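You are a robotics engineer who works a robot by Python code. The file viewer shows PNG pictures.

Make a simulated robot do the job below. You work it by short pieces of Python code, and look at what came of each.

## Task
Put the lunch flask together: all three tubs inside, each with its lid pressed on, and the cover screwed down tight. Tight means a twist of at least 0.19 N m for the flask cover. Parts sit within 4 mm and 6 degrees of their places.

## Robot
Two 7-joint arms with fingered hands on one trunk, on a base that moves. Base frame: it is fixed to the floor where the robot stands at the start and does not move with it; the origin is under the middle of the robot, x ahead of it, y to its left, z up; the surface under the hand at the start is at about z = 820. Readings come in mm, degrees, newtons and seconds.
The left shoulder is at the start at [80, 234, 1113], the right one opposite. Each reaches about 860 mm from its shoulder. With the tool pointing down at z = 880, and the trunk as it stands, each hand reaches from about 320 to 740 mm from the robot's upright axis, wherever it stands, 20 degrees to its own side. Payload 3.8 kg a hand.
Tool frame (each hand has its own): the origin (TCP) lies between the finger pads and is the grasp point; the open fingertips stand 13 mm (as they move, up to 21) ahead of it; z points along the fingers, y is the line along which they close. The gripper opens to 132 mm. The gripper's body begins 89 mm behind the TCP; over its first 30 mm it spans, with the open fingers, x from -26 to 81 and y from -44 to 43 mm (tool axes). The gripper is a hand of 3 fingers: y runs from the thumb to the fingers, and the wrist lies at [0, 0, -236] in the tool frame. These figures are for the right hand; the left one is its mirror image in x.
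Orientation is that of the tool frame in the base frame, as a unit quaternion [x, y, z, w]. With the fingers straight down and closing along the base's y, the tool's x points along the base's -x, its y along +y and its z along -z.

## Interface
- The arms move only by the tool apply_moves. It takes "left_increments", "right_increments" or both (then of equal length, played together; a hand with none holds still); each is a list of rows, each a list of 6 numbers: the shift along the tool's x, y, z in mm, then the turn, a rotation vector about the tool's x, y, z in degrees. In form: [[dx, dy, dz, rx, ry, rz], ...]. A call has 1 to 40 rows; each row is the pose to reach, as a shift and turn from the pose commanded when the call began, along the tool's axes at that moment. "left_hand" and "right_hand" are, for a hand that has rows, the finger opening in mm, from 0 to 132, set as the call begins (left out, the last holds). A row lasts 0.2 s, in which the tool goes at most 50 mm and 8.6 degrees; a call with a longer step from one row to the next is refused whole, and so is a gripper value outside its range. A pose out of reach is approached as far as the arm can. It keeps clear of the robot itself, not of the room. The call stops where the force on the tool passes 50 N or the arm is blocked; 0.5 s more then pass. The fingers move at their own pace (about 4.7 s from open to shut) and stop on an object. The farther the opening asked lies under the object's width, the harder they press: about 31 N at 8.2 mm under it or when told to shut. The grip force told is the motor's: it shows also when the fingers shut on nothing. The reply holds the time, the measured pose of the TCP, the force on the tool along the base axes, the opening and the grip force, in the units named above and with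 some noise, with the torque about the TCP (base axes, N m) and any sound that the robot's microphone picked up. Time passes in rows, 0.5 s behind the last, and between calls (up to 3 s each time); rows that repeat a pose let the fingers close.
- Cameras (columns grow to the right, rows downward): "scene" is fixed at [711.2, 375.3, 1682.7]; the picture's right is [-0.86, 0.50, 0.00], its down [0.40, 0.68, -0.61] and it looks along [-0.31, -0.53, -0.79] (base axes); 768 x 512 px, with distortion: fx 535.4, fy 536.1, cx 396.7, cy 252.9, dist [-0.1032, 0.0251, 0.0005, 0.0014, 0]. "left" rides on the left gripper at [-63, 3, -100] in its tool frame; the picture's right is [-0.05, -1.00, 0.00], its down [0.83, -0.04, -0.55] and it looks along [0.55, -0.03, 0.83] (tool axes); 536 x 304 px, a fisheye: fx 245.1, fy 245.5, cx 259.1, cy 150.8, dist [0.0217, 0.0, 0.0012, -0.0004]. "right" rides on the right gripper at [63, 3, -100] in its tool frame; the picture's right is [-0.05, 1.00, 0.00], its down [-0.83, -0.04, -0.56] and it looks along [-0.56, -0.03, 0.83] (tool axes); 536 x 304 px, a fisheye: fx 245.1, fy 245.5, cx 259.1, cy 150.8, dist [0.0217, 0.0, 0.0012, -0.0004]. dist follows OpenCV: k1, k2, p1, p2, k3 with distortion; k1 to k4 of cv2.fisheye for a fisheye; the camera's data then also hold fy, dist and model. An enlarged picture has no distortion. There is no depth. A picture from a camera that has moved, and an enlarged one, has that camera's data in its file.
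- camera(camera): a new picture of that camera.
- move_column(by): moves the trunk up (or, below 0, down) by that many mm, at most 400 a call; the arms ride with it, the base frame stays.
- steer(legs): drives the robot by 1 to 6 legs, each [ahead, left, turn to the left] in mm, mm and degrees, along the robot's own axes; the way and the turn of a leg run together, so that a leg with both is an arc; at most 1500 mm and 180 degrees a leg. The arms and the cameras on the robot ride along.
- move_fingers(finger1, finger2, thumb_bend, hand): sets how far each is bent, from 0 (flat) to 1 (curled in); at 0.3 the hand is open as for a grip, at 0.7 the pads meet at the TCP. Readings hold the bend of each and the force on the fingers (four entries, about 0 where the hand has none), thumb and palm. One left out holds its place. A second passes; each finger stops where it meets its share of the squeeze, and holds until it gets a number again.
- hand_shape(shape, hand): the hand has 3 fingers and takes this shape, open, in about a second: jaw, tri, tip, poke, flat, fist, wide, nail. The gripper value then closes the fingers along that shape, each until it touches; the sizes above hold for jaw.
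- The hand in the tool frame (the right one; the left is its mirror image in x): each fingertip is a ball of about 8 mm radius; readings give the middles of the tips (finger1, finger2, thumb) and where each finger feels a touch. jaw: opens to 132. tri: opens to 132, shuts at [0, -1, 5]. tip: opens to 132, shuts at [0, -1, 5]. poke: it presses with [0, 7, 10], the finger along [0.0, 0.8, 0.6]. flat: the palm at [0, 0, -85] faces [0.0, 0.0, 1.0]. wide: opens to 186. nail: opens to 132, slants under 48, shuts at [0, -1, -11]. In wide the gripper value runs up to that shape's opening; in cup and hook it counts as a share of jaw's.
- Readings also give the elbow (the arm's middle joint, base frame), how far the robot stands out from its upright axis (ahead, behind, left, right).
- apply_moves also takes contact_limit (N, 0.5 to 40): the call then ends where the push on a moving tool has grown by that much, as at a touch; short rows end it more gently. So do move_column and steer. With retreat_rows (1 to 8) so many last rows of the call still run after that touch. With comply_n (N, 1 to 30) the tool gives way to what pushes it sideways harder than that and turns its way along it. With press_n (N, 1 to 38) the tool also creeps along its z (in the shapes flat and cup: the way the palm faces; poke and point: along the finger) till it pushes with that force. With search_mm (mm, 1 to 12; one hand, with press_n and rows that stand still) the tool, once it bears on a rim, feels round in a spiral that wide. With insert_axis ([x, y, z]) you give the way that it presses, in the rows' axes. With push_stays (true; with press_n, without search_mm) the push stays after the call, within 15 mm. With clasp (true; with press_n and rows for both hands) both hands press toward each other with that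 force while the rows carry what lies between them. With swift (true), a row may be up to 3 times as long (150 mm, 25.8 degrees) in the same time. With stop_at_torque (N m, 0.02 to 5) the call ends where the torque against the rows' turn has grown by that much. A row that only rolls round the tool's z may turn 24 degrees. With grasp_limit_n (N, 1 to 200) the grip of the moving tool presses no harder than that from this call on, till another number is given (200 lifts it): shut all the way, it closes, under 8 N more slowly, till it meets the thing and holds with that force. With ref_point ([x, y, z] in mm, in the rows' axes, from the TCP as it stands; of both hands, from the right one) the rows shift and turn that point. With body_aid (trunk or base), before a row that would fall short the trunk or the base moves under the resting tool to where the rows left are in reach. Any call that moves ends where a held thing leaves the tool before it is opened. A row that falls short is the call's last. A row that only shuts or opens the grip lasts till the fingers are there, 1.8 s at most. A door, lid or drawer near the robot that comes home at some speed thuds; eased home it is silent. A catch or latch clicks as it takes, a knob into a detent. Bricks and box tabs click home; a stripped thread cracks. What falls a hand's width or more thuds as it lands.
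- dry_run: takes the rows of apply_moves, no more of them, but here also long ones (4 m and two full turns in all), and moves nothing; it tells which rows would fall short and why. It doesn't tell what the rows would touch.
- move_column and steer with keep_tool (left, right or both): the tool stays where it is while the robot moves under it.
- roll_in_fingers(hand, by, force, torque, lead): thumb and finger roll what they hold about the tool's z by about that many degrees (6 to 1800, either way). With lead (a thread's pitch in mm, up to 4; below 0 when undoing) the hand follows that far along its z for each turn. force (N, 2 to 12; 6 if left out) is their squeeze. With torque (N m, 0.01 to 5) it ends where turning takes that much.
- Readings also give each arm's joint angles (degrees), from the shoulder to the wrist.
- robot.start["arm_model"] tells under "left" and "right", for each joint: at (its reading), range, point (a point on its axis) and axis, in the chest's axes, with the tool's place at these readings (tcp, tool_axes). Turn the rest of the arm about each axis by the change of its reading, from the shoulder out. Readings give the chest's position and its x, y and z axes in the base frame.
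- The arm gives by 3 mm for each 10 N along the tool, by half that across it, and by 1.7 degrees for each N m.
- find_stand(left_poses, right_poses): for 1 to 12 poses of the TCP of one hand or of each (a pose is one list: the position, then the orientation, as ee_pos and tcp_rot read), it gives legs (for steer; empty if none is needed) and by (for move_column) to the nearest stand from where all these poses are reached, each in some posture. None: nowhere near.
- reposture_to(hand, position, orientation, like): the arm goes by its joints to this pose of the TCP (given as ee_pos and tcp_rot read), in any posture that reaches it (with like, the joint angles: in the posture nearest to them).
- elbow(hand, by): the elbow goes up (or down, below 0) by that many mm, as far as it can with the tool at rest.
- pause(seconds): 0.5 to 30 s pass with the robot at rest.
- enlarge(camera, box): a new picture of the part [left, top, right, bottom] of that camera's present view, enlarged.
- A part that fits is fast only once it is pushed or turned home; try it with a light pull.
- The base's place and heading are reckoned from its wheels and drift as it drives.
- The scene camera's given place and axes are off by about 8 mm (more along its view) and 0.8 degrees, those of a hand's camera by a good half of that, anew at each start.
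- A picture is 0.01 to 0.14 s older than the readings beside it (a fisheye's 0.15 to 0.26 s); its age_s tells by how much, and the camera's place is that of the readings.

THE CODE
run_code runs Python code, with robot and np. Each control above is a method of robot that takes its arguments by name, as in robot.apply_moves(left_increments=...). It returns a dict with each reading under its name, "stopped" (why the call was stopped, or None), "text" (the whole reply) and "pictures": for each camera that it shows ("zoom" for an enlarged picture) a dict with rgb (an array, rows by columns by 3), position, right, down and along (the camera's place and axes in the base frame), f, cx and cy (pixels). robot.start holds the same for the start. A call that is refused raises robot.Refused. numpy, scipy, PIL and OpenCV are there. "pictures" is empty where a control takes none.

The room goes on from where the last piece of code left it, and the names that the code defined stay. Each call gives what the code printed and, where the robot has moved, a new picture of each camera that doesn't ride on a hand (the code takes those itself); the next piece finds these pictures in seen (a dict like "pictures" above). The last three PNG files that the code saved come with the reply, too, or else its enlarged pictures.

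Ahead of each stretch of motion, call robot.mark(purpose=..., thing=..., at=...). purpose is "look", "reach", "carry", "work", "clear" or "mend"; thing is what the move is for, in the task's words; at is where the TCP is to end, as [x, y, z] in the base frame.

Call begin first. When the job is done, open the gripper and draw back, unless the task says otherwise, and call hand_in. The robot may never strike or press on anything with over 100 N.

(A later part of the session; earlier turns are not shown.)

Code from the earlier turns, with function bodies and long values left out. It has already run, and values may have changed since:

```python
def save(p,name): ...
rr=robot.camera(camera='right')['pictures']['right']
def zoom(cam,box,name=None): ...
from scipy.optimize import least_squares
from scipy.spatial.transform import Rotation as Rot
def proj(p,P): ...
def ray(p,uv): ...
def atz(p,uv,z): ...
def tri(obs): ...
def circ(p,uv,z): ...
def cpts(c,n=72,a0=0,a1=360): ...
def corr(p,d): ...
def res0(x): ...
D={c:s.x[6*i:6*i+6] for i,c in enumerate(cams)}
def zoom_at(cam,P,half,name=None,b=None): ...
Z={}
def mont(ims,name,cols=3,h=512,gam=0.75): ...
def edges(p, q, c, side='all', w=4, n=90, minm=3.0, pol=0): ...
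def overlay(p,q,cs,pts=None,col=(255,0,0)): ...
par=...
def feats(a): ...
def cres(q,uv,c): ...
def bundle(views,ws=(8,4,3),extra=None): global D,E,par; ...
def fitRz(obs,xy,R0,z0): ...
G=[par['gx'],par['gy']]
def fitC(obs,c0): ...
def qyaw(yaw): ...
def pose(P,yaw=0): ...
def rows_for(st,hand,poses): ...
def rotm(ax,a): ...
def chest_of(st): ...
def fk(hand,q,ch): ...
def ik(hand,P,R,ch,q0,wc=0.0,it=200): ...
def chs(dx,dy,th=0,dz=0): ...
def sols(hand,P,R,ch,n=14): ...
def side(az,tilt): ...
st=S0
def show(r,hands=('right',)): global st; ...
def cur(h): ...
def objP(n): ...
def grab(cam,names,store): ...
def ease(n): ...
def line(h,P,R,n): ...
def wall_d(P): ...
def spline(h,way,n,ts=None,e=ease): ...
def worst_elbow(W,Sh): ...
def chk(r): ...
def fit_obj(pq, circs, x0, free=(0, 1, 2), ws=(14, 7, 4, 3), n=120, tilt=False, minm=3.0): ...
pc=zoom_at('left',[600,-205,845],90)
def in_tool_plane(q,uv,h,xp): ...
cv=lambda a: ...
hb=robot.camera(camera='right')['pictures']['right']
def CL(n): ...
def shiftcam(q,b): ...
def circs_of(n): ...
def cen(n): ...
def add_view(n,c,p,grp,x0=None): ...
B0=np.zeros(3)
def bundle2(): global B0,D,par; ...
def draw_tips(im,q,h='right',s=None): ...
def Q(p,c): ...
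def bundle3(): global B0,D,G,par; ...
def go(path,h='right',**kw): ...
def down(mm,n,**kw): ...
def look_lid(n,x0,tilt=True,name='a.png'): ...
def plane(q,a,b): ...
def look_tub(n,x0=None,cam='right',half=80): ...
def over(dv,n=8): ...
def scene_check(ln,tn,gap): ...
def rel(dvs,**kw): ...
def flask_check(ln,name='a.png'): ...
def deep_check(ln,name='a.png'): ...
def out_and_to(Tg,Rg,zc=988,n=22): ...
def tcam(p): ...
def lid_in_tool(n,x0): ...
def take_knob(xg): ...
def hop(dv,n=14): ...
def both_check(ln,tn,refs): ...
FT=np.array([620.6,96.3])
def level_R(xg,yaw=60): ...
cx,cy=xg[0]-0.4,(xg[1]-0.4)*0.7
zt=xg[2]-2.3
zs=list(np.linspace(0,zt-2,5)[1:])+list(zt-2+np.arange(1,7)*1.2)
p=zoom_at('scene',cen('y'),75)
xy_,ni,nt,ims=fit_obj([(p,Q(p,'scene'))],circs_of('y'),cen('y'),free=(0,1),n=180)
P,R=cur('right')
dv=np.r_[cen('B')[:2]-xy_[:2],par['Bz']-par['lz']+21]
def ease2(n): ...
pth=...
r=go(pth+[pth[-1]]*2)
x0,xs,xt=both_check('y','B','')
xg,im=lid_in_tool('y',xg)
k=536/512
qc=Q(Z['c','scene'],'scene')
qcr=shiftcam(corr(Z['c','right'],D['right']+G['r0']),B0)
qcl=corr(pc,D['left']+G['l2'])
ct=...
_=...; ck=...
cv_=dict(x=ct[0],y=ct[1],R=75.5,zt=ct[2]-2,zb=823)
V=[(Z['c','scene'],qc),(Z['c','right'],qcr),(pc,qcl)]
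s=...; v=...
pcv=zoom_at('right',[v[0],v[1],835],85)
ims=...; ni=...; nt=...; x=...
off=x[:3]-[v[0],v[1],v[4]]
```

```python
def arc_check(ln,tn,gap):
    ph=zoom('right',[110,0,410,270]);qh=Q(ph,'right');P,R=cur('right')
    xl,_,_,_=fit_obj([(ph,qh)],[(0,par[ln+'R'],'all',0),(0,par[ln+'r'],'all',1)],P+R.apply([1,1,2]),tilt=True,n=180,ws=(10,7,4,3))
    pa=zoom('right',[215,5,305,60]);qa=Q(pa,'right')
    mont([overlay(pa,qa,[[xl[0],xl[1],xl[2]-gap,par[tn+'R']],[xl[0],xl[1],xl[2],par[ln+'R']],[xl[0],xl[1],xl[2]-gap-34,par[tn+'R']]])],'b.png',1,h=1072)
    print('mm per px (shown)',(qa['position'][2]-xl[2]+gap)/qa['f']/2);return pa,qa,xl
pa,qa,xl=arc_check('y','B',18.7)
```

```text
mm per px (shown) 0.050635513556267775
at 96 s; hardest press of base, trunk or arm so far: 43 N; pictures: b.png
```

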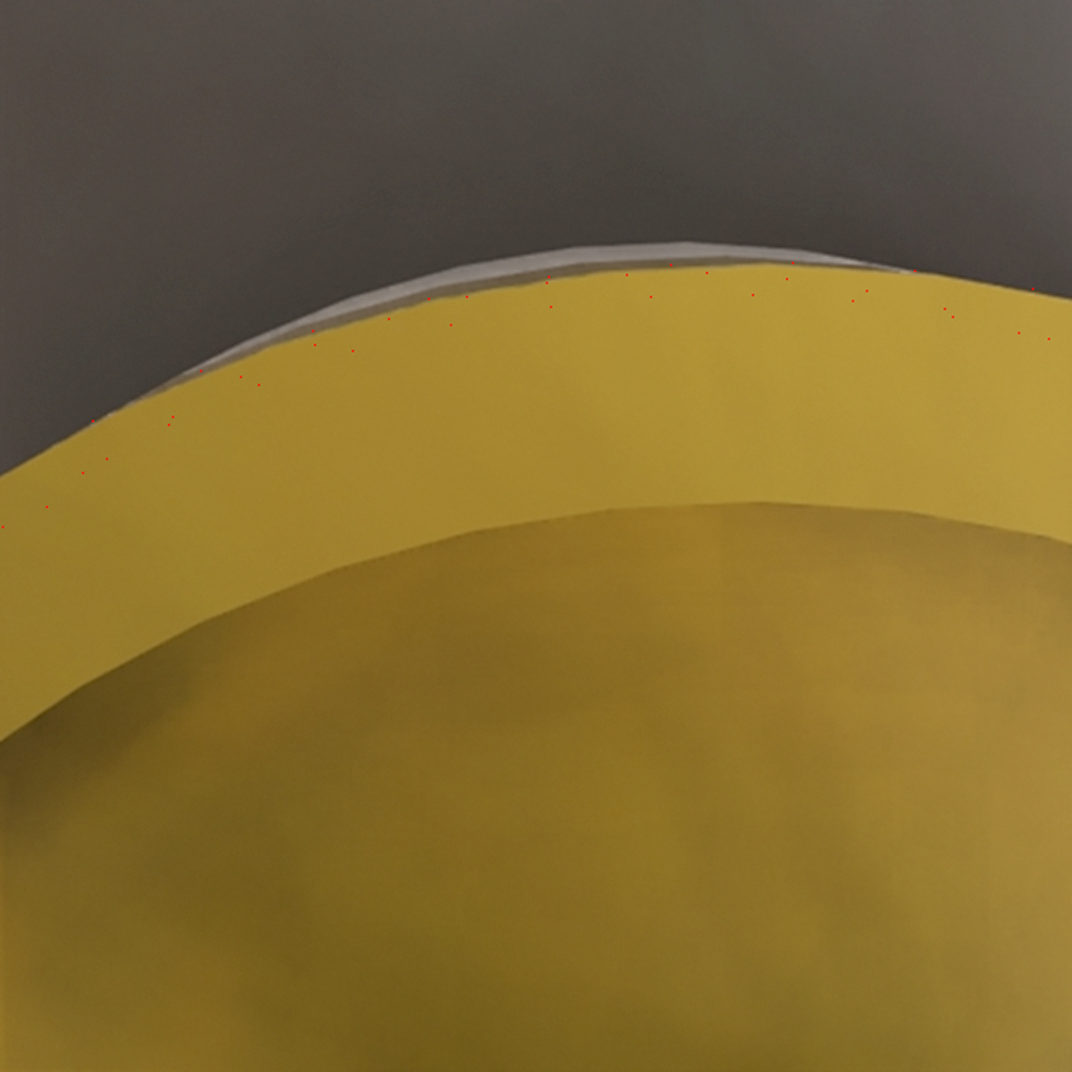

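```python
c=np.array([0.3,-1.85,0])
r=rel([c*min(1,z/2.5)+[0,0,-z] for z in (1.5,3,5,7.5,10,12,13.5,14.5)],contact_limit=4)
x0,xs,xt=both_check('y','B','')
if np.hypot(*x0[3:5])<2 and cur('right')[0][2]<871:
    robot.mark(purpose='work',thing='lid of the big tub',at=[455,-204,864])
    r=robot.apply_moves(right_increments=[[0,0,0,0,0,0]]*8,press_n=22);show(r)
    x0,xs,xt=both_check('y','B','');xg,im=lid_in_tool('y',xg)
```

```text
t 98.3 stopped: stopped in row 8 (right hand): the force on the tool changed by as much as was asked; the commanded pose now lies on the row's line, as far along as the tool got
right [453.8, -203.2, 869.5] ypr [60.    0.3  -0.17] F [0.1, 0.0, 2.0] T [-0.08, 0.11, 0.02] w 15.7 gf 11.1
   tips [[12.2, 12.4, 3.3], [-11.6, 15.1, 4.7], [0.3, -15.2, 4.1]] ff [8.2, 4.2, 0.0, 0.0, 9.6, 0.0] q [91.1, 90.1, -68.6, 122.2, -85.7, 81.4, 84.3] elb [258.5, -424.6, 1149.3]
  > right_touch: [[10.6, 10.7, 7.9], [-7.6, 9.7, 4.9], [-0.2, -9.9, 4.3]]
  > right joints allow a turn about the tool's z of: [80.0, -250.0]
  > hardest press of base, trunk or arm so far: 43 N
  > stops so far: 2
  > stopped in row 8 (right hand): the force on the tool changed by as much as was asked; the commanded pose now lies on the row's line, as far along as the tool got
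lid(hand) [ 451.86 -205.07  867.46   -2.62    3.21] 280 308
lid(scene, z of hand) [ 452.74 -204.13  867.46   -2.62    3.21] 171 209
tub(scene) [ 452.49 -204.68  858.88] 77 77
lid-tub: hand [-0.63 -0.39  8.58] scene [0.25 0.55 8.58]
at 98 s; hardest press of base, trunk or arm so far: 43 N; pictures: scene, a.png
```

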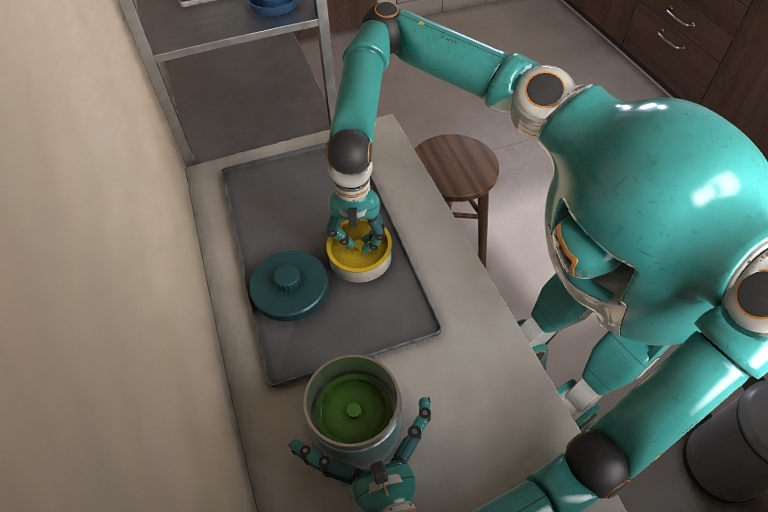

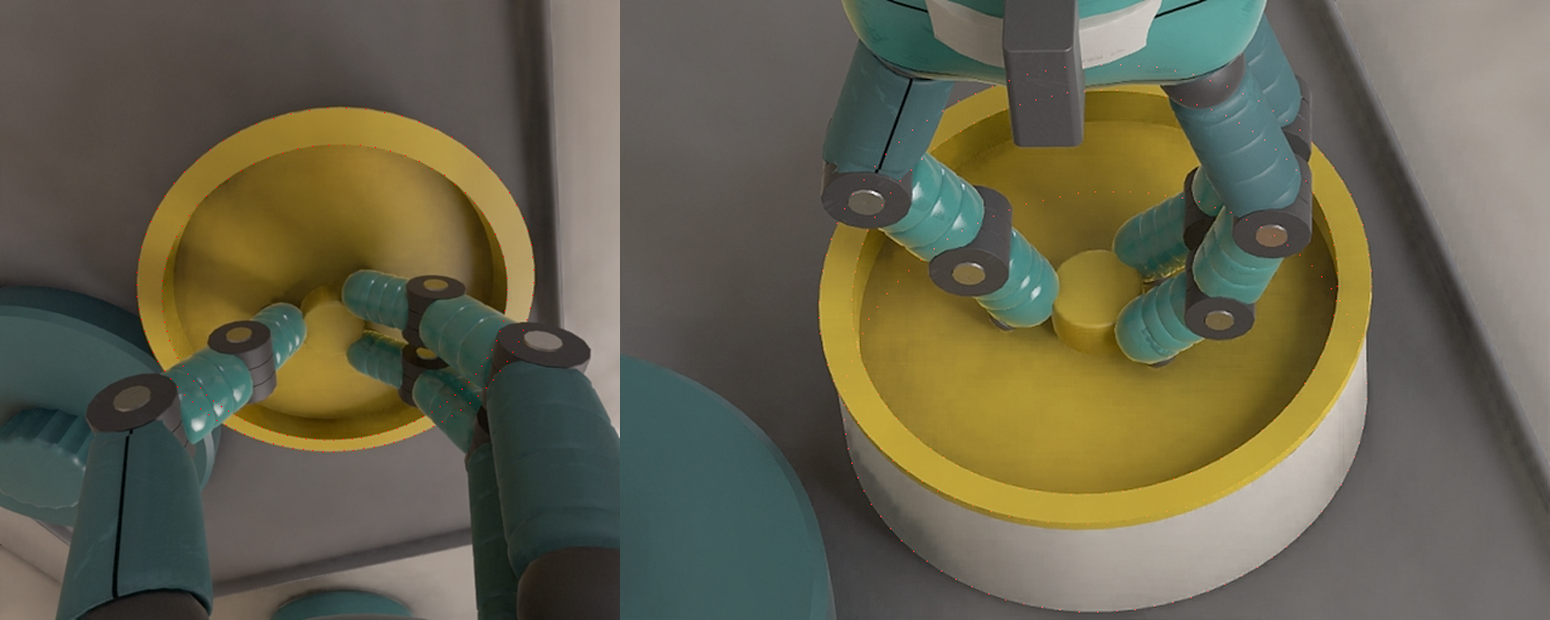

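```python
robot.mark(purpose='work',thing='lid of the big tub',at=[455,-203,864])
P,R=cur('right')
r=go([(P+np.array([1.0,0.8,-0.8])*s,Rot.from_rotvec(np.radians([1.1,-1.4,0])*s)*R) for s in (0.5,1)]);chk(r)
x0,xs,xt=both_check('y','B','');xg,im=lid_in_tool('y',xg)
```

```text
t 99.0 stopped: None
right [454.5, -204.2, 867.6] ypr [59.91 -1.7   0.72] F [-0.2, 0.1, 0.2] T [0.01, -0.05, -0.01] w 15.7 gf 11.3
   tips [[11.8, 14.6, 4.0], [-11.6, 15.1, 4.7], [0.3, -15.2, 4.1]] ff [4.1, 5.0, 0.1, 0.0, 9.0, 0.1] q [90.3, 91.4, -68.4, 123.3, -86.6, 78.9, 84.2] elb [251.3, -425.6, 1151.9]
  > right_touch: [[7.4, 10.2, 3.5], [-7.1, 9.9, 4.9], [0.1, -9.1, 3.6]]
  > right joints allow a turn about the tool's z of: [80.0, -250.0]
  > hardest press of base, trunk or arm so far: 43 N
  > stops so far: 2
lid(hand) [ 453.85 -203.78  865.79    0.51   -0.62] 276 306
lid(scene, z of hand) [ 453.69 -204.39  865.79    0.51   -0.62] 190 203
tub(scene) [ 453.03 -204.61  858.88] 71 71
lid-tub: hand [0.82 0.84 6.91] scene [0.66 0.23 6.91]
y in tool [ 1.31  1.37  1.72 -0.69  0.56] 277 307
at 99 s; hardest press of base, trunk or arm so far: 43 N; pictures: scene, a.png
```

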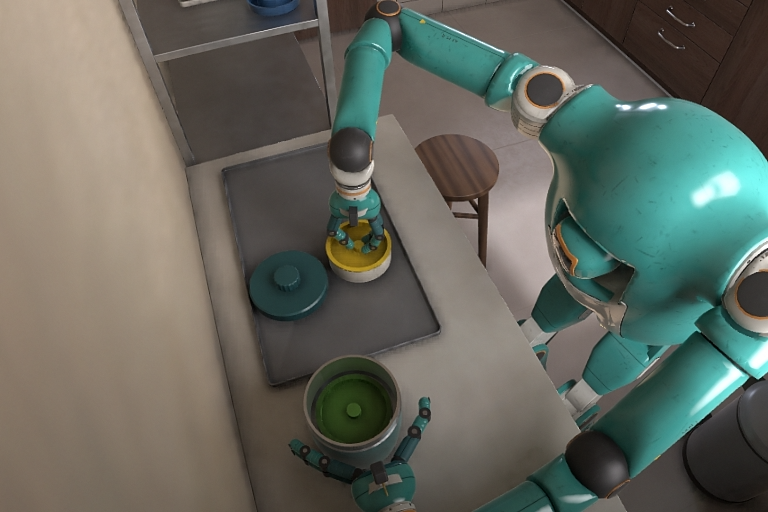

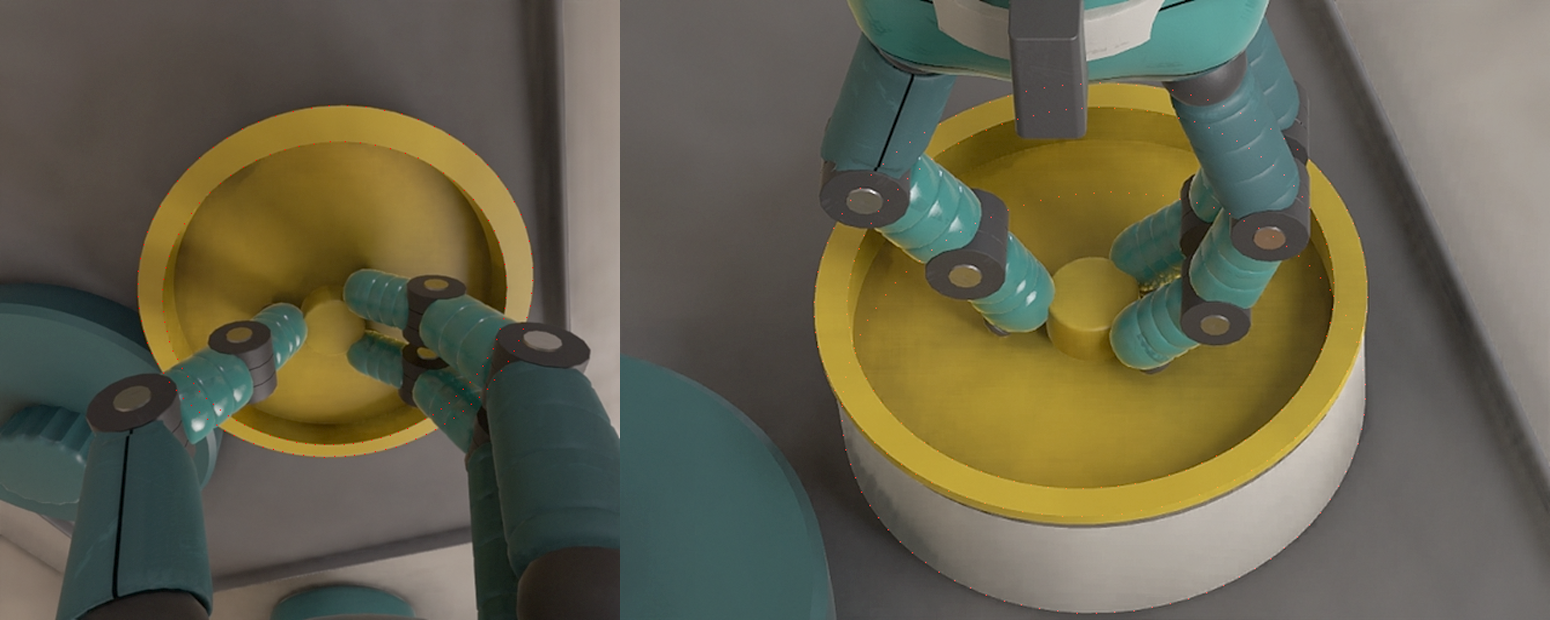

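```python
P,R=cur('right')
r=go([(P,Rot.from_rotvec(np.radians([-0.5,0.7,0]))*R)]*8,press_n=22)
x0,xs,xt=both_check('y','B','');xg,im=lid_in_tool('y',xg)
```

```text
t 100.8 stopped: None
right [455.6, -204.8, 864.4] ypr [60.01 -1.31  0.49] F [-2.3, -1.3, 19.1] T [-0.08, 0.05, 0.0] w 16.5 gf 11.0
   tips [[11.8, 14.6, 4.0], [-11.7, 15.1, 3.8], [-0.3, -14.9, 2.9]] ff [10.3, 9.8, 0.0, 0.0, 19.0, 0.0] q [89.8, 90.5, -68.4, 122.6, -87.1, 79.2, 84.3] elb [255.8, -427.7, 1149.5]
  > left_mean force: [0.06, 0.05, -0.34]
  > right_mean force: [-2.61, -1.98, 19.26]
  > right_touch: [[11.7, 11.4, 9.0], [-8.0, 11.8, 8.8], [2.5, -13.8, 9.7]]
  > right joints allow a turn about the tool's z of: [80.0, -250.0]
  > heard: snap
  > hardest press of base, trunk or arm so far: 43 N
  > stops so far: 2
lid(hand) [ 454.7  -204.79  861.91   -0.02    0.05] 277 304
lid(scene, z of hand) [ 453.9  -204.25  861.91   -0.02    0.05] 173 202
tub(scene) [ 453.89 -204.26  858.88] 67 67
lid-tub: hand [ 0.82 -0.52  3.03] scene [0.01 0.01 3.03]
y in tool [ 1.36  1.5   1.1  -0.95  0.82] 276 304
at 101 s; hardest press of base, trunk or arm so far: 43 N; pictures: scene, a.png
```

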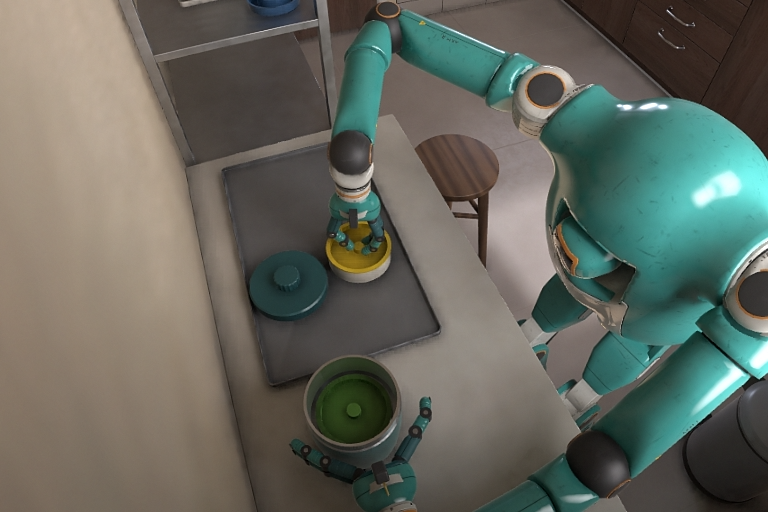

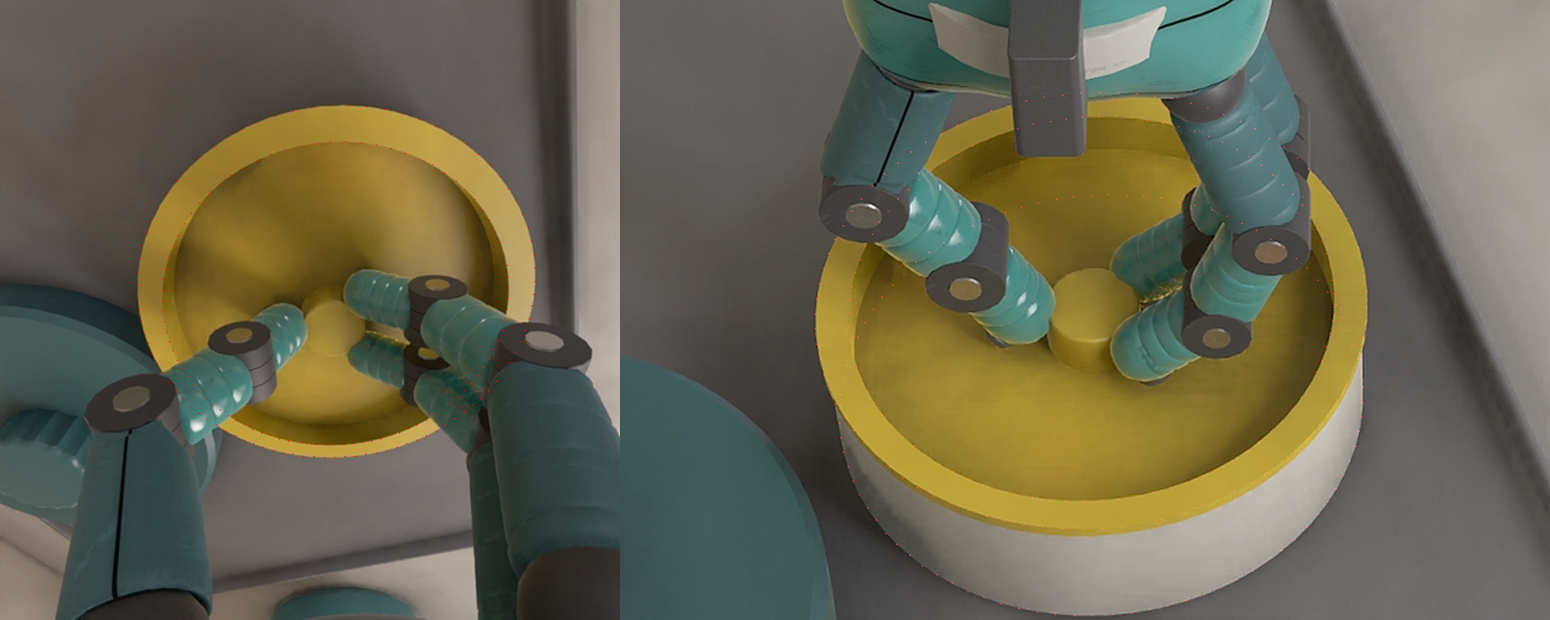

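```python
robot.mark(purpose='carry',thing='big tub with its lid',at=[623,97,949])
r=rel([[0,0,z] for z in (3,6,9,13,19,27,36,45)]);chk(r)
xg,im=lid_in_tool('y',xg);P,R=cur('right')
# the tub's lower edge must have risen with the lid
p=zoom_at('scene',P-[0,0,30],90);c0=np.array([453.9,-204.3,P[2]-5.5])
xb,ni,nt,ims=fit_obj([(p,Q(p,'scene'))],[circs_of('B')[2]],c0,free=(0,1),n=180,ws=(14,8,4,3));print('tub',xb,ni,nt)
mont([im,ims[0]],'b.png',2,h=500)
assert ni>45 and np.linalg.norm(xb[:2]-c0[:2])<4 and xg[2]<2.4
R1=level_R([0,0,0,-0.7,0.6]);Tg=np.r_[FT-[0.3,0.6]-R1.apply(xg[:3])[:2],999]
pth=spline('right',[([485,-150,965],R),([565,-10,1008],R1),(Tg,R1)],18)
rows=rows_for(st,'right',pth);dr=robot.dry_run(right_increments=rows)['text'];print(dr);assert 'every row' in dr
r=go(pth+[pth[-1]]*3);chk(r)
xh,xf,xs,xfs=flask_check('y');xg,im=lid_in_tool('y',xg)
```

```text
t 102.8 stopped: None
right [455.2, -204.3, 900.6] ypr [60.   -0.71  0.15] F [0.0, -0.8, -0.4] T [-0.03, 0.0, -0.01] w 16.0 gf 11.4
   tips [[11.8, 14.6, 4.0], [-12.2, 14.9, 4.7], [-0.3, -14.9, 2.9]] ff [4.3, 4.6, 0.1, 0.0, 9.1, 0.0] q [93.0, 91.7, -65.5, 122.4, -82.5, 84.1, 83.6] elb [251.7, -424.7, 1158.2]
  > right_touch: [[7.1, 9.5, 3.8], [-7.4, 11.4, 5.2], [0.2, -8.3, 3.9]]
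  > right joints allow a turn about the tool's z of: [80.0, -250.0]
  > hardest press of base, trunk or arm so far: 43 N
  > stops so far: 2
y in tool [ 1.3   1.65  1.64 -0.05  0.23] 280 307
tub [ 454.17 -204.35  895.1     0.      0.  ] 76 77
every row is in reach
right fingertips at the last pose, as now bent (base frame): [[605.0, 93.0, 995.0], [616.0, 114.0, 994.0], [636.0, 88.0, 997.0]]
t 107.1 stopped: None
right [624.1, 95.2, 1000.4] ypr [60.   -1.22  0.18] F [0.3, -0.6, -1.8] T [-0.02, -0.02, -0.04] w 16.0 gf 11.0
   tips [[11.8, 14.6, 4.0], [-12.2, 14.9, 4.7], [-0.3, -14.9, 2.9]] ff [4.2, 4.6, 0.1, 0.1, 9.2, 0.0] q [121.8, 29.6, -69.6, 57.0, -85.6, 100.0, 84.7] elb [430.1, -127.2, 1179.0]
  > left_mean force: [-0.11, -0.12, -0.02]
  > right_mean force: [0.46, -0.12, -1.24]
  > right_touch: [[7.3, 10.3, 3.9], [-6.3, 11.3, 4.7], [0.9, -9.0, 3.9]]
  > right joints allow a turn about the tool's z of: [90.0, -250.0]
  > hardest press of base, trunk or arm so far: 43 N
  > stops so far: 2
hand: lid [621.73  96.04 997.78   0.03  -1.  ] 273 303
hand: flask [621.56  96.7  955.33] 50 96  lid-flask [ 0.17 -0.66 42.45]
scene: flask [622.08  97.96 949.52] 96 118 lid-flask [-0.36 -2.69 42.45] 102 183
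y in tool [ 1.27  1.66  1.72 -0.01  0.07] 274 300
at 107 s; hardest press of base, trunk or arm so far: 43 N; pictures: scene, b.png, a.png
```

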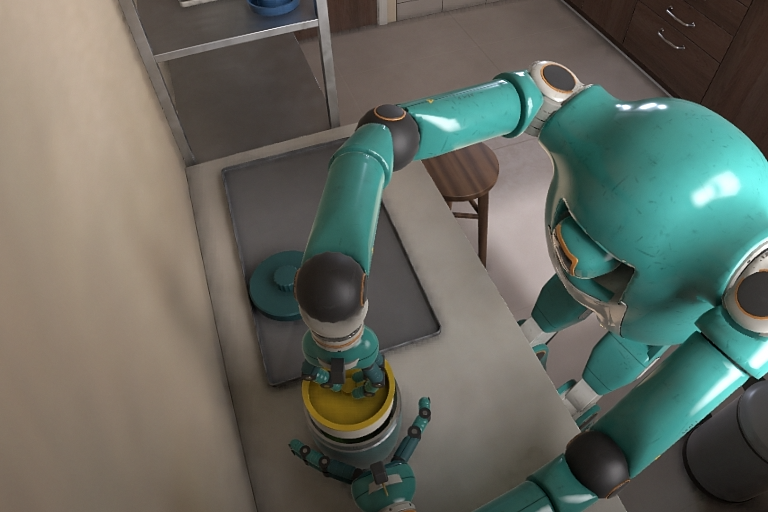

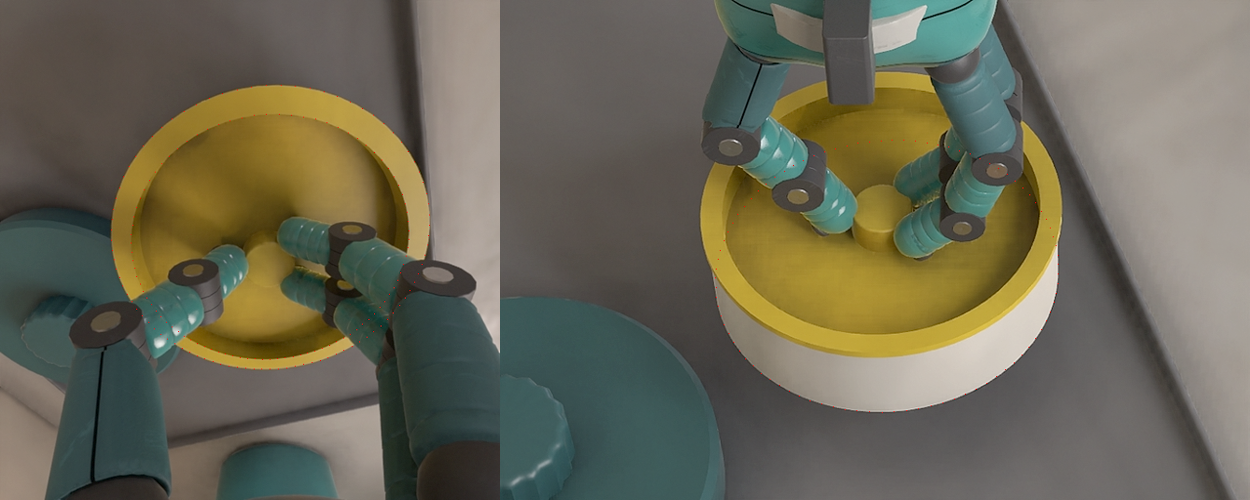

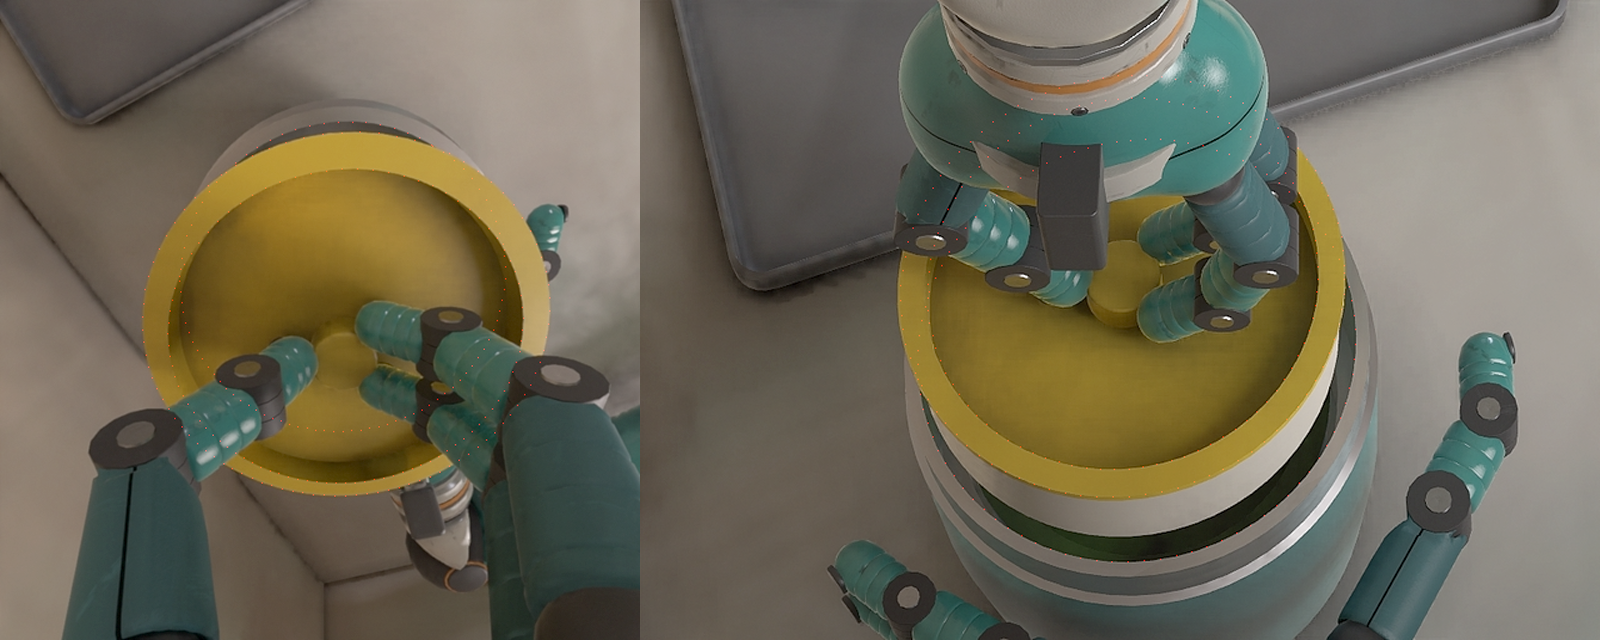

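```python
P,R=cur('right');c=np.array([-0.4,0.5,0]);left_=51.5
zs=list(np.linspace(0,left_-4,11)[1:])+list(left_-4+2*np.arange(1,7))
r=go([(P+c*min(1,z/8)+[0,0,-z],Rot.from_rotvec(np.radians([0,0.85,0])*min(1,z/8))*R) for z in zs],contact_limit=4)
xh,xf=deep_check('y')
lb=robot.camera(camera='left')['pictures']['left'];mont([lb],'b.png',1,h=608)
```

```text
t 110.6 stopped: stopped in row 15 (right hand): the force on the tool changed by as much as was asked; the commanded pose now lies on the row's line, as far along as the tool got
right [624.0, 96.7, 947.3] ypr [60.   -0.3   0.17] F [-1.2, 0.2, 0.8] T [-0.04, -0.07, 0.0] w 14.4 gf 10.9
   tips [[11.8, 14.6, 4.0], [-12.2, 14.9, 4.7], [1.1, -14.5, 4.3]] ff [4.8, 4.3, 0.0, 0.0, 12.5, 0.0] q [117.2, 29.1, -71.1, 59.1, -87.2, 96.1, 85.6] elb [431.2, -129.9, 1147.0]
  > right_touch: [[7.3, 10.2, 5.2], [-6.8, 11.2, 4.9], [-0.1, -9.7, 5.8]]
  > right joints allow a turn about the tool's z of: [80.0, -250.0]
  > hardest press of base, trunk or arm so far: 43 N
  > stops so far: 2
  > stopped in row 15 (right hand): the force on the tool changed by as much as was asked; the commanded pose now lies on the row's line, as far along as the tool got
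hand: lid [620.55  96.65 945.93   0.12  -0.01] 264 292
hand: flask [620.19  96.77 950.83] 188 191  lid-flask [ 0.36 -0.12 -4.9 ]
scene: flask [622.07  98.02 949.52] 123 135 lid-flask [ 0.35 -0.23 -4.9 ] 139 183
at 111 s; hardest press of base, trunk or arm so far: 43 N; pictures: scene, a.png, b.png
```

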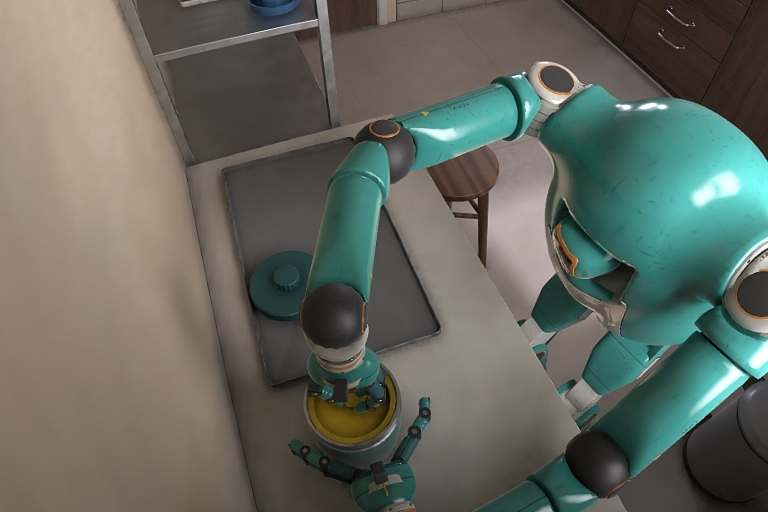

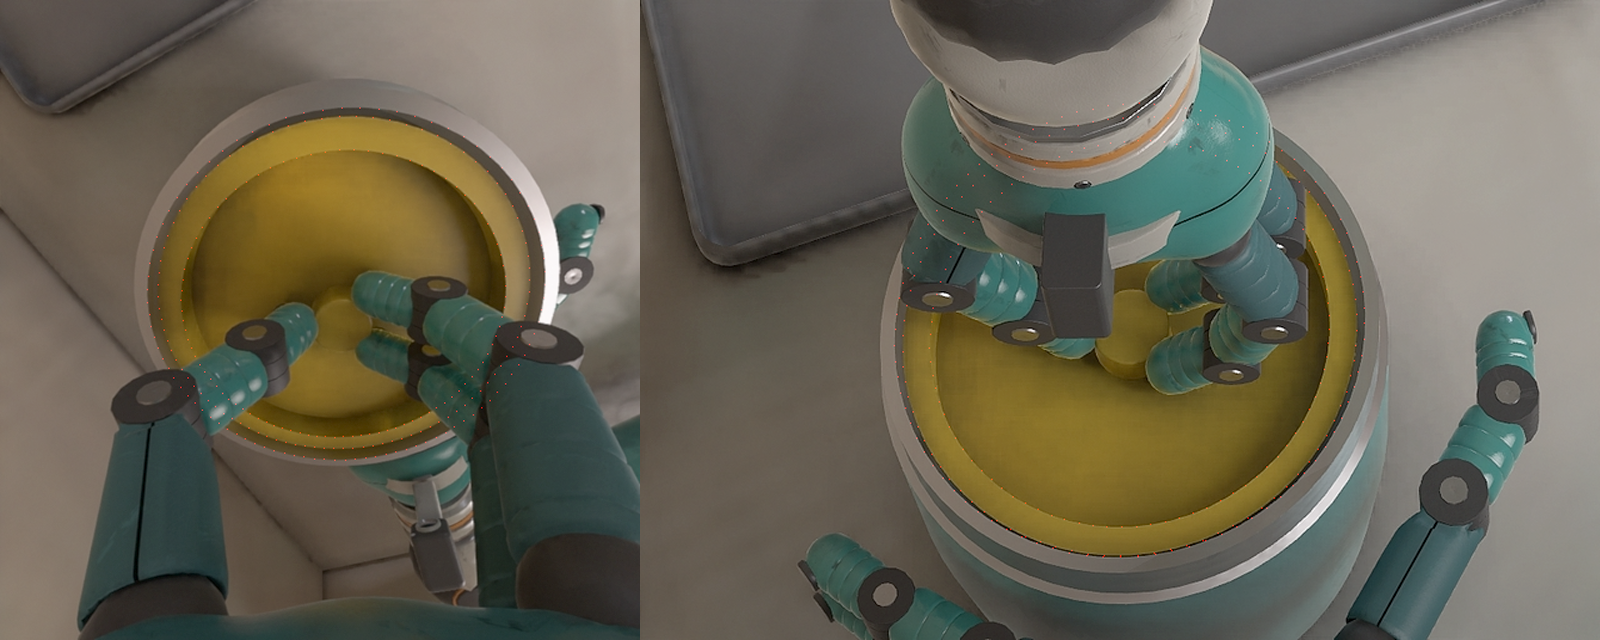

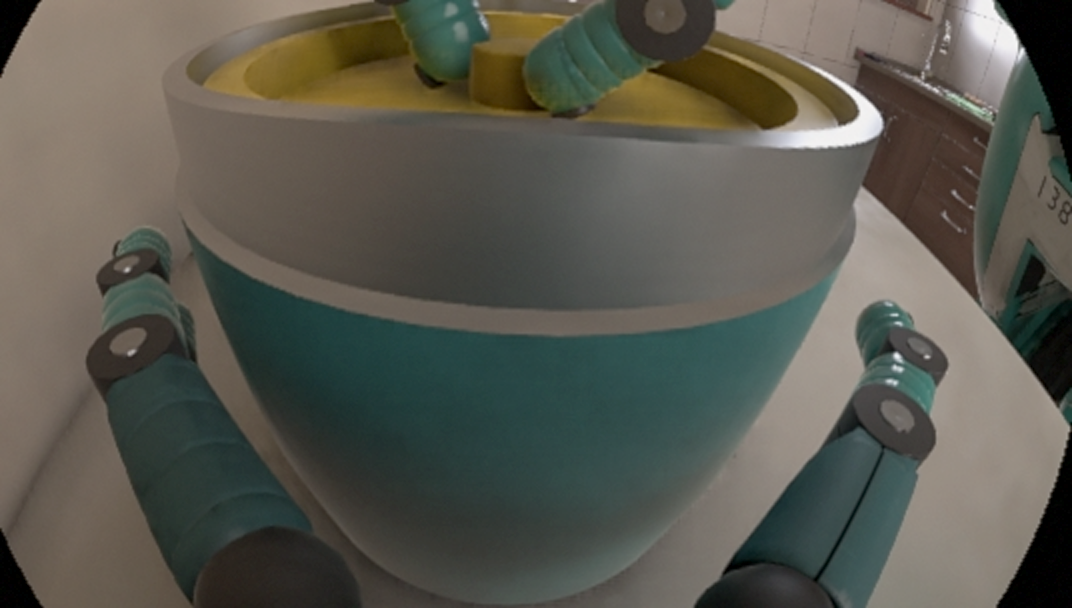

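```python
def tplane(q,uv,xp):
    d=ray(q,uv);t=(xp-q['position'][0])/d[:,0];return q['position']+d*t[:,None]
qt=tcam(rr)
print('finger PIP,DIP',tplane(qt,[[435,157],[416,118]],22),'thumb',tplane(qt,[[122,190],[129,149]],11))
PL,RL=cur('left');print(PL,st['left_fingertips'],st['left_joint angles'])
print('flask in left tool (model)',RL.inv().apply(np.r_[cen('F')[:2],888]-PL))
p=zoom('scene',[270,370,450,490]);q=Q(p,'scene')
im=draw_tips(overlay(p,q,[[*cen('F')[:2],888,70.6]]),q,'left');mont([im],'a.png',1,h=900)
qL=Q(lb,'left')
cL,e_=fitC([(qL,np.array([[163,82],[300,113],[540,137],[780,148],[884,125]])/2)],[622,98,950,69.8]);print(cL,e_)
s=least_squares(lambda x:cres(qL,np.array([[163,82],[300,113],[540,137],[780,148],[884,125],[260,24],[790,58]])/2,np.r_[x,69.8]),[622,98,950]);print(s.x,s.fun,RL.inv().apply(np.r_[s.x[:2],888]-PL))
```

```text
finger PIP,DIP [[ 22.    57.34 -49.41]
 [ 22.    67.45 -18.7 ]] thumb [[ 11.   -59.82 -47.07]
 [ 11.   -70.5  -17.44]]
[617.7 105.2 888.1] [[-12.2, 101.7, -13.0], [11.8, 102.1, -12.7], [0.1, -101.3, -16.0]] [70.3, 15.1, 9.0, 51.0, -87.1, 97.4, -173.0]
flask in left tool (model) [-0.54  5.56  6.26]
[642.16 202.37 963.82   0.  ] 0.0
[621.5   97.6  950.37] [ 0.19 -0.5   0.14 -0.21  0.14 -0.39 -0.23] [-0.6   5.07  6.79]
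at 111 s; hardest press of base, trunk or arm so far: 43 N; pictures: a.png
```

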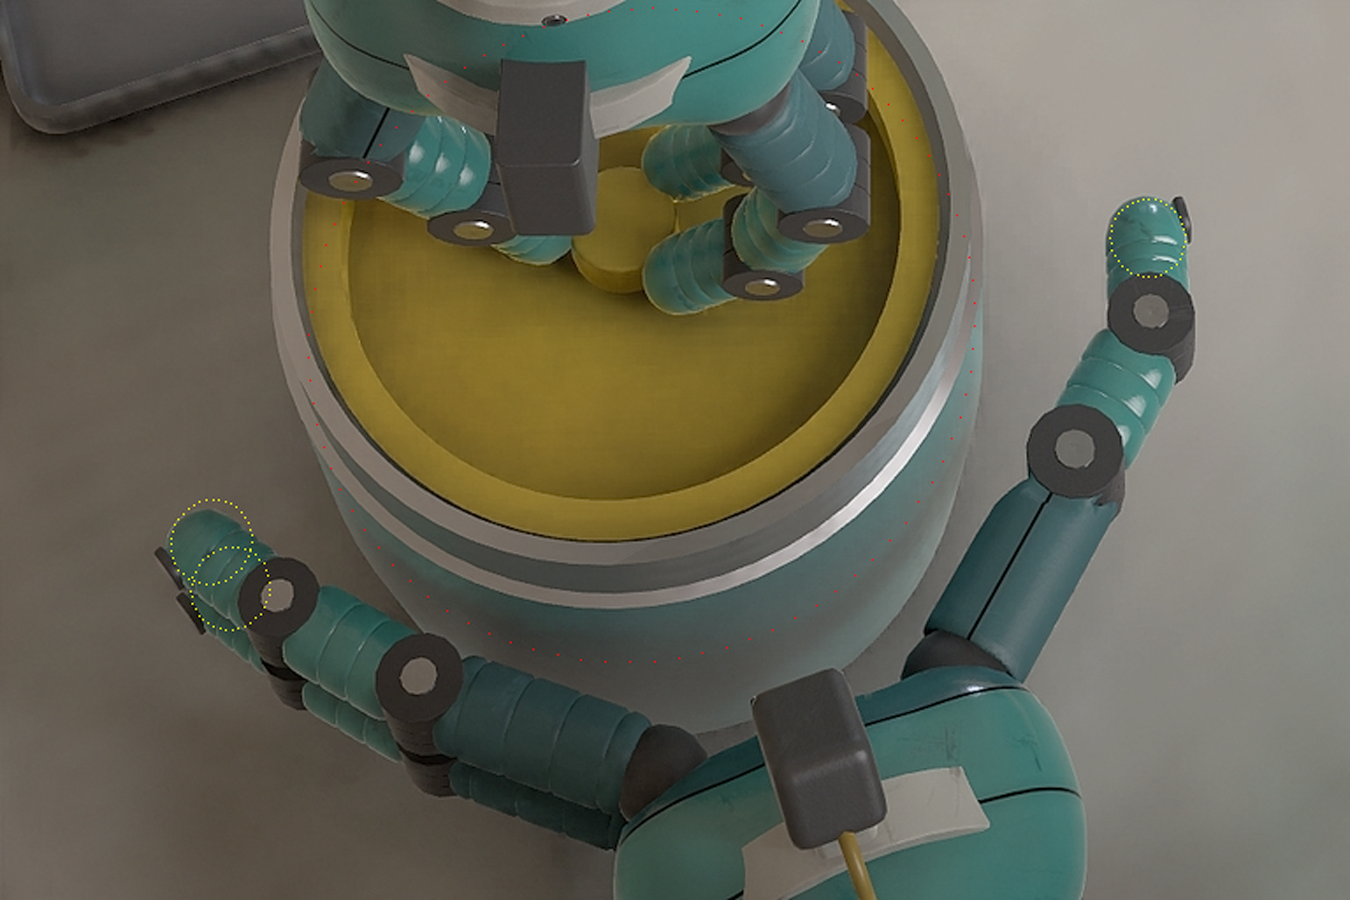

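```python
def trap(n,a=0.12):
    v=np.minimum(1,np.minimum((np.arange(n)+.5)/(a*n),(n-np.arange(n)-.5)/(a*n)));return np.cumsum(v)/v.sum()
def rows_yaw(pts,yaws):
    # rows with a continuous roll about the tool's z, ending with the tool upright
    P,R=cur('right');y0=(R*Rot.from_quat([0,1,0,0]).inv()).as_euler('zyx',degrees=True)[0];out=[]
    for p,y in zip(pts,yaws):
        rv=np.degrees((R.inv()*qyaw(y)).as_rotvec());want=-(y-y0)
        if abs(rv[2]-want)>90: n_=np.linalg.norm(rv);rv=rv/n_*(n_-360)
        out.append(list(map(float,np.r_[R.inv().apply(p-P),rv])))
    return out
P,R=cur('right');N=35;Tg=np.array([605.1,-210.0,888])
def plan_cover():
    pts=[p for p,_ in out_and_to(Tg,cur('right')[1],zc=995,n=N)]
    yaws=np.r_[[60]*2,60+225*trap(N-2)]
    rows=rows_yaw(pts,yaws);return rows+[rows[-1]]*2
rows=plan_cover()
rowsL=[[0,5.3*min(1,(i+1)/3),0,0,0,0] for i in range(len(rows))]
dr=robot.dry_run(right_increments=rows,left_increments=rowsL)['text'];print(dr);assert 'every row' in dr
robot.mark(purpose='clear',thing='big tub with its lid',at=[float(P[0]),float(P[1]),990])
r=robot.apply_moves(right_increments=[[0,0,0,0,0,0]],right_hand=28);show(r);chk(r);assert r['right_gripper_width']>22
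robot.mark(purpose='reach',thing='flask cover (right hand) and flask (left hand)',at=[605,-210,862])
r=robot.apply_moves(right_increments=plan_cover(),left_increments=rowsL,right_hand=66,left_hand=125,grasp_limit_n=12);show(r,('left','right'));chk(r)
hb=robot.camera(camera='right')['pictures']['right'];p=zoom('scene',[270,345,450,490]);mont([hb,p],'a.png',1,h=608)
```

```text
left hand would fall short: row 2, 3, 4, 5, 6, 7, 8, 9, 10, 11, 12, 13, 14, 15, 16, 17, 18, 19, 20, 21, 22, 23, 24, 25, 26, 27, 28, 29, 30, 31, 32, 33, 34, 35, 36, 37 (row 2: joint 7 at its end (1 is at the shoulder); short by 4.0 mm and 0.0 degrees; another posture of the arm reaches the last pose; with body_aid the robot looks for a place from which the rows are in reach)
left fingertips at the last pose, as now bent (base frame): [[725.0, 99.0, 901.0], [725.0, 101.0, 877.0], [526.0, 138.0, 890.0]]
right fingertips at the last pose, as now bent (base frame): [[613.0, -195.0, 883.0], [621.0, -218.0, 882.0], [589.0, -214.0, 883.0]]
Traceback (most recent call last):
  File "code68", line 19, in <module>
    dr=robot.dry_run(right_increments=rows,left_increments=rowsL)['text'];print(dr);assert 'every row' in dr
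                                                                                           ^^^^^^^^^^^^^^^^^
AssertionError
at 111 s; hardest press of base, trunk or arm so far: 43 N; pictures: scene
```

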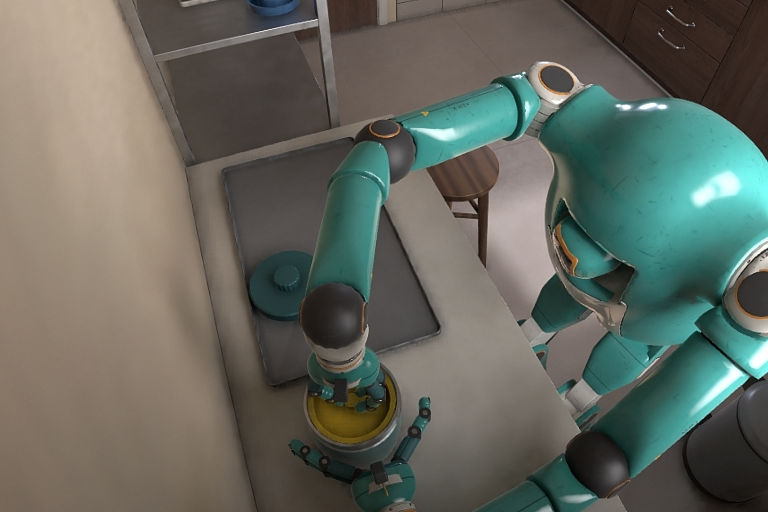

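```python
PL,RL=cur('left')
for daz,roll in ((0,-2),(3,0),(3,-1),(5,-1),(5,0)):
    rv=np.degrees((RL.inv()*Rot.from_euler('z',daz,degrees=True)*RL*Rot.from_euler('z',roll,degrees=True)).as_rotvec())
    rowsL=[list(map(float,np.r_[0,5.0,0,rv]*min(1,(i+1)/4))) for i in range(5)]
    print(daz,roll,robot.dry_run(left_increments=rowsL)['text'][:200])
print(robot.dry_run(right_increments=plan_cover())['text'])
```

```text
0 -2 every row is in reach
left fingertips at the last pose, as now bent (base frame): [[725.0, 99.0, 898.0], [725.0, 101.0, 874.0], [526.0, 138.0, 893.0]]
3 0 every row is in reach
left fingertips at the last pose, as now bent (base frame): [[725.0, 104.0, 901.0], [725.0, 106.0, 877.0], [524.0, 133.0, 890.0]]
3 -1 every row is in reach
left fingertips at the last pose, as now bent (base frame): [[725.0, 104.0, 899.0], [725.0, 107.0, 875.0], [524.0, 133.0, 892.0]]
5 -1 every row is in reach
left fingertips at the last pose, as now bent (base frame): [[725.0, 108.0, 899.0], [725.0, 110.0, 875.0], [523.0, 130.0, 892.0]]
5 0 every row is in reach
left fingertips at the last pose, as now bent (base frame): [[725.0, 108.0, 901.0], [725.0, 110.0, 877.0], [523.0, 130.0, 890.0]]
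every row is in reach
right fingertips at the last pose, as now bent (base frame): [[613.0, -195.0, 883.0], [621.0, -218.0, 882.0], [589.0, -214.0, 883.0]]
at 111 s; hardest press of base, trunk or arm so far: 43 N; pictures: scene
```

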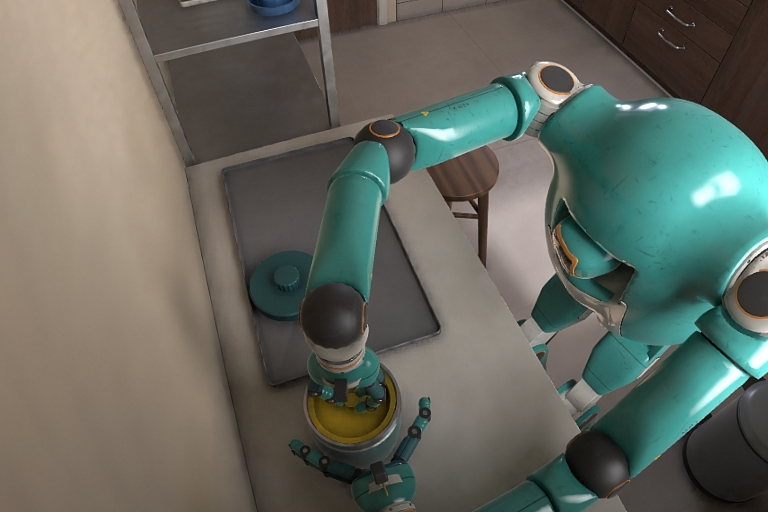

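```python
rowsL=[list(map(float,np.r_[0,5.0,0,0,0,-2.5]*min(1,(i+1)/3))) for i in range(N+2)]
dr=robot.dry_run(right_increments=plan_cover(),left_increments=rowsL)['text'];print(dr);assert 'every row' in dr
P,R=cur('right')
robot.mark(purpose='clear',thing='big tub with its lid',at=[float(P[0]),float(P[1]),990])
r=robot.apply_moves(right_increments=[[0,0,0,0,0,0]],right_hand=28);show(r);chk(r);assert r['right_gripper_width']>22
robot.mark(purpose='reach',thing='flask cover (right hand) and flask (left hand)',at=[605,-210,862])
r=robot.apply_moves(right_increments=plan_cover(),left_increments=rowsL,right_hand=66,left_hand=125,grasp_limit_n=12);show(r,('left','right'));chk(r)
hb=robot.camera(camera='right')['pictures']['right'];p=zoom('scene',[270,345,450,490]);mont([hb,p],'a.png',1,h=608)
```

```text
every row is in reach
left fingertips at the last pose, as now bent (base frame): [[725.0, 99.0, 897.0], [725.0, 102.0, 873.0], [526.0, 138.0, 894.0]]
right fingertips at the last pose, as now bent (base frame): [[613.0, -195.0, 883.0], [621.0, -218.0, 882.0], [589.0, -214.0, 883.0]]
t 112.1 stopped: None
right [623.9, 96.7, 947.1] ypr [60.   -0.24  0.27] F [0.0, 1.3, 1.0] T [0.0, 0.0, 0.0] w 24.8 gf 0.2
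   tips [[12.1, 18.5, 4.1], [-12.2, 17.9, 4.0], [0.4, -18.4, 3.3]] ff [0.0, 0.1, 0.0, 0.0, 0.1, 0.0] q [117.1, 29.1, -71.1, 59.0, -87.2, 96.1, 85.5] elb [431.2, -129.9, 1147.0]
  > left_mean force: [-0.05, -0.06, -0.08]
  > right_mean force: [0.23, -0.1, 0.46]
  > right joints allow a turn about the tool's z of: [80.0, -250.0]
  > hardest press of base, trunk or arm so far: 43 N
  > stops so far: 2
t 119.6 stopped: None
left [622.7, 105.5, 888.2] ypr [-88.54   9.84 -84.26] F [0.0, 3.6, 0.3] T [-0.01, -0.06, -0.02] w 141.3 gf 11.9
   tips [[-11.1, 78.4, 2.7], [11.6, 79.2, 2.2], [-0.3, -79.2, 1.8]] ff [5.1, 5.4, 0.0, 0.0, 11.8, 0.0] q [71.3, 15.4, 8.9, 48.9, -87.0, 97.3, -171.6] elb [365.1, 350.1, 906.4]
right [602.5, -209.9, 887.9] ypr [-75.05   0.48  -0.06] F [0.2, -0.4, 0.3] T [-0.01, -0.01, -0.02] w 65.6 gf 0.2
   tips [[12.0, 40.8, 5.7], [-12.0, 41.2, 5.1], [-0.2, -42.2, 4.0]] ff [0.0, 0.0, 0.0, 0.0, 0.0, 0.0] q [94.4, 69.3, -62.5, 83.7, -89.4, 92.6, -159.1] elb [347.0, -359.8, 1111.4]
  > left_mean force: [-0.86, 2.76, 0.28]
  > left_touch: [[-11.5, 69.9, -7.5], [12.2, 71.0, -7.8], [-0.6, -64.5, -22.2]]
  > right_mean force: [0.3, -0.06, 0.13]
  > left joints allow a turn about the tool's z of: [0.0, -340.0]
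  > right joints allow a turn about the tool's z of: [330.0, -10.0]
  > hardest press of base, trunk or arm so far: 43 N
  > stops so far: 2
at 120 s; hardest press of base, trunk or arm so far: 43 N; pictures: scene, a.png
```

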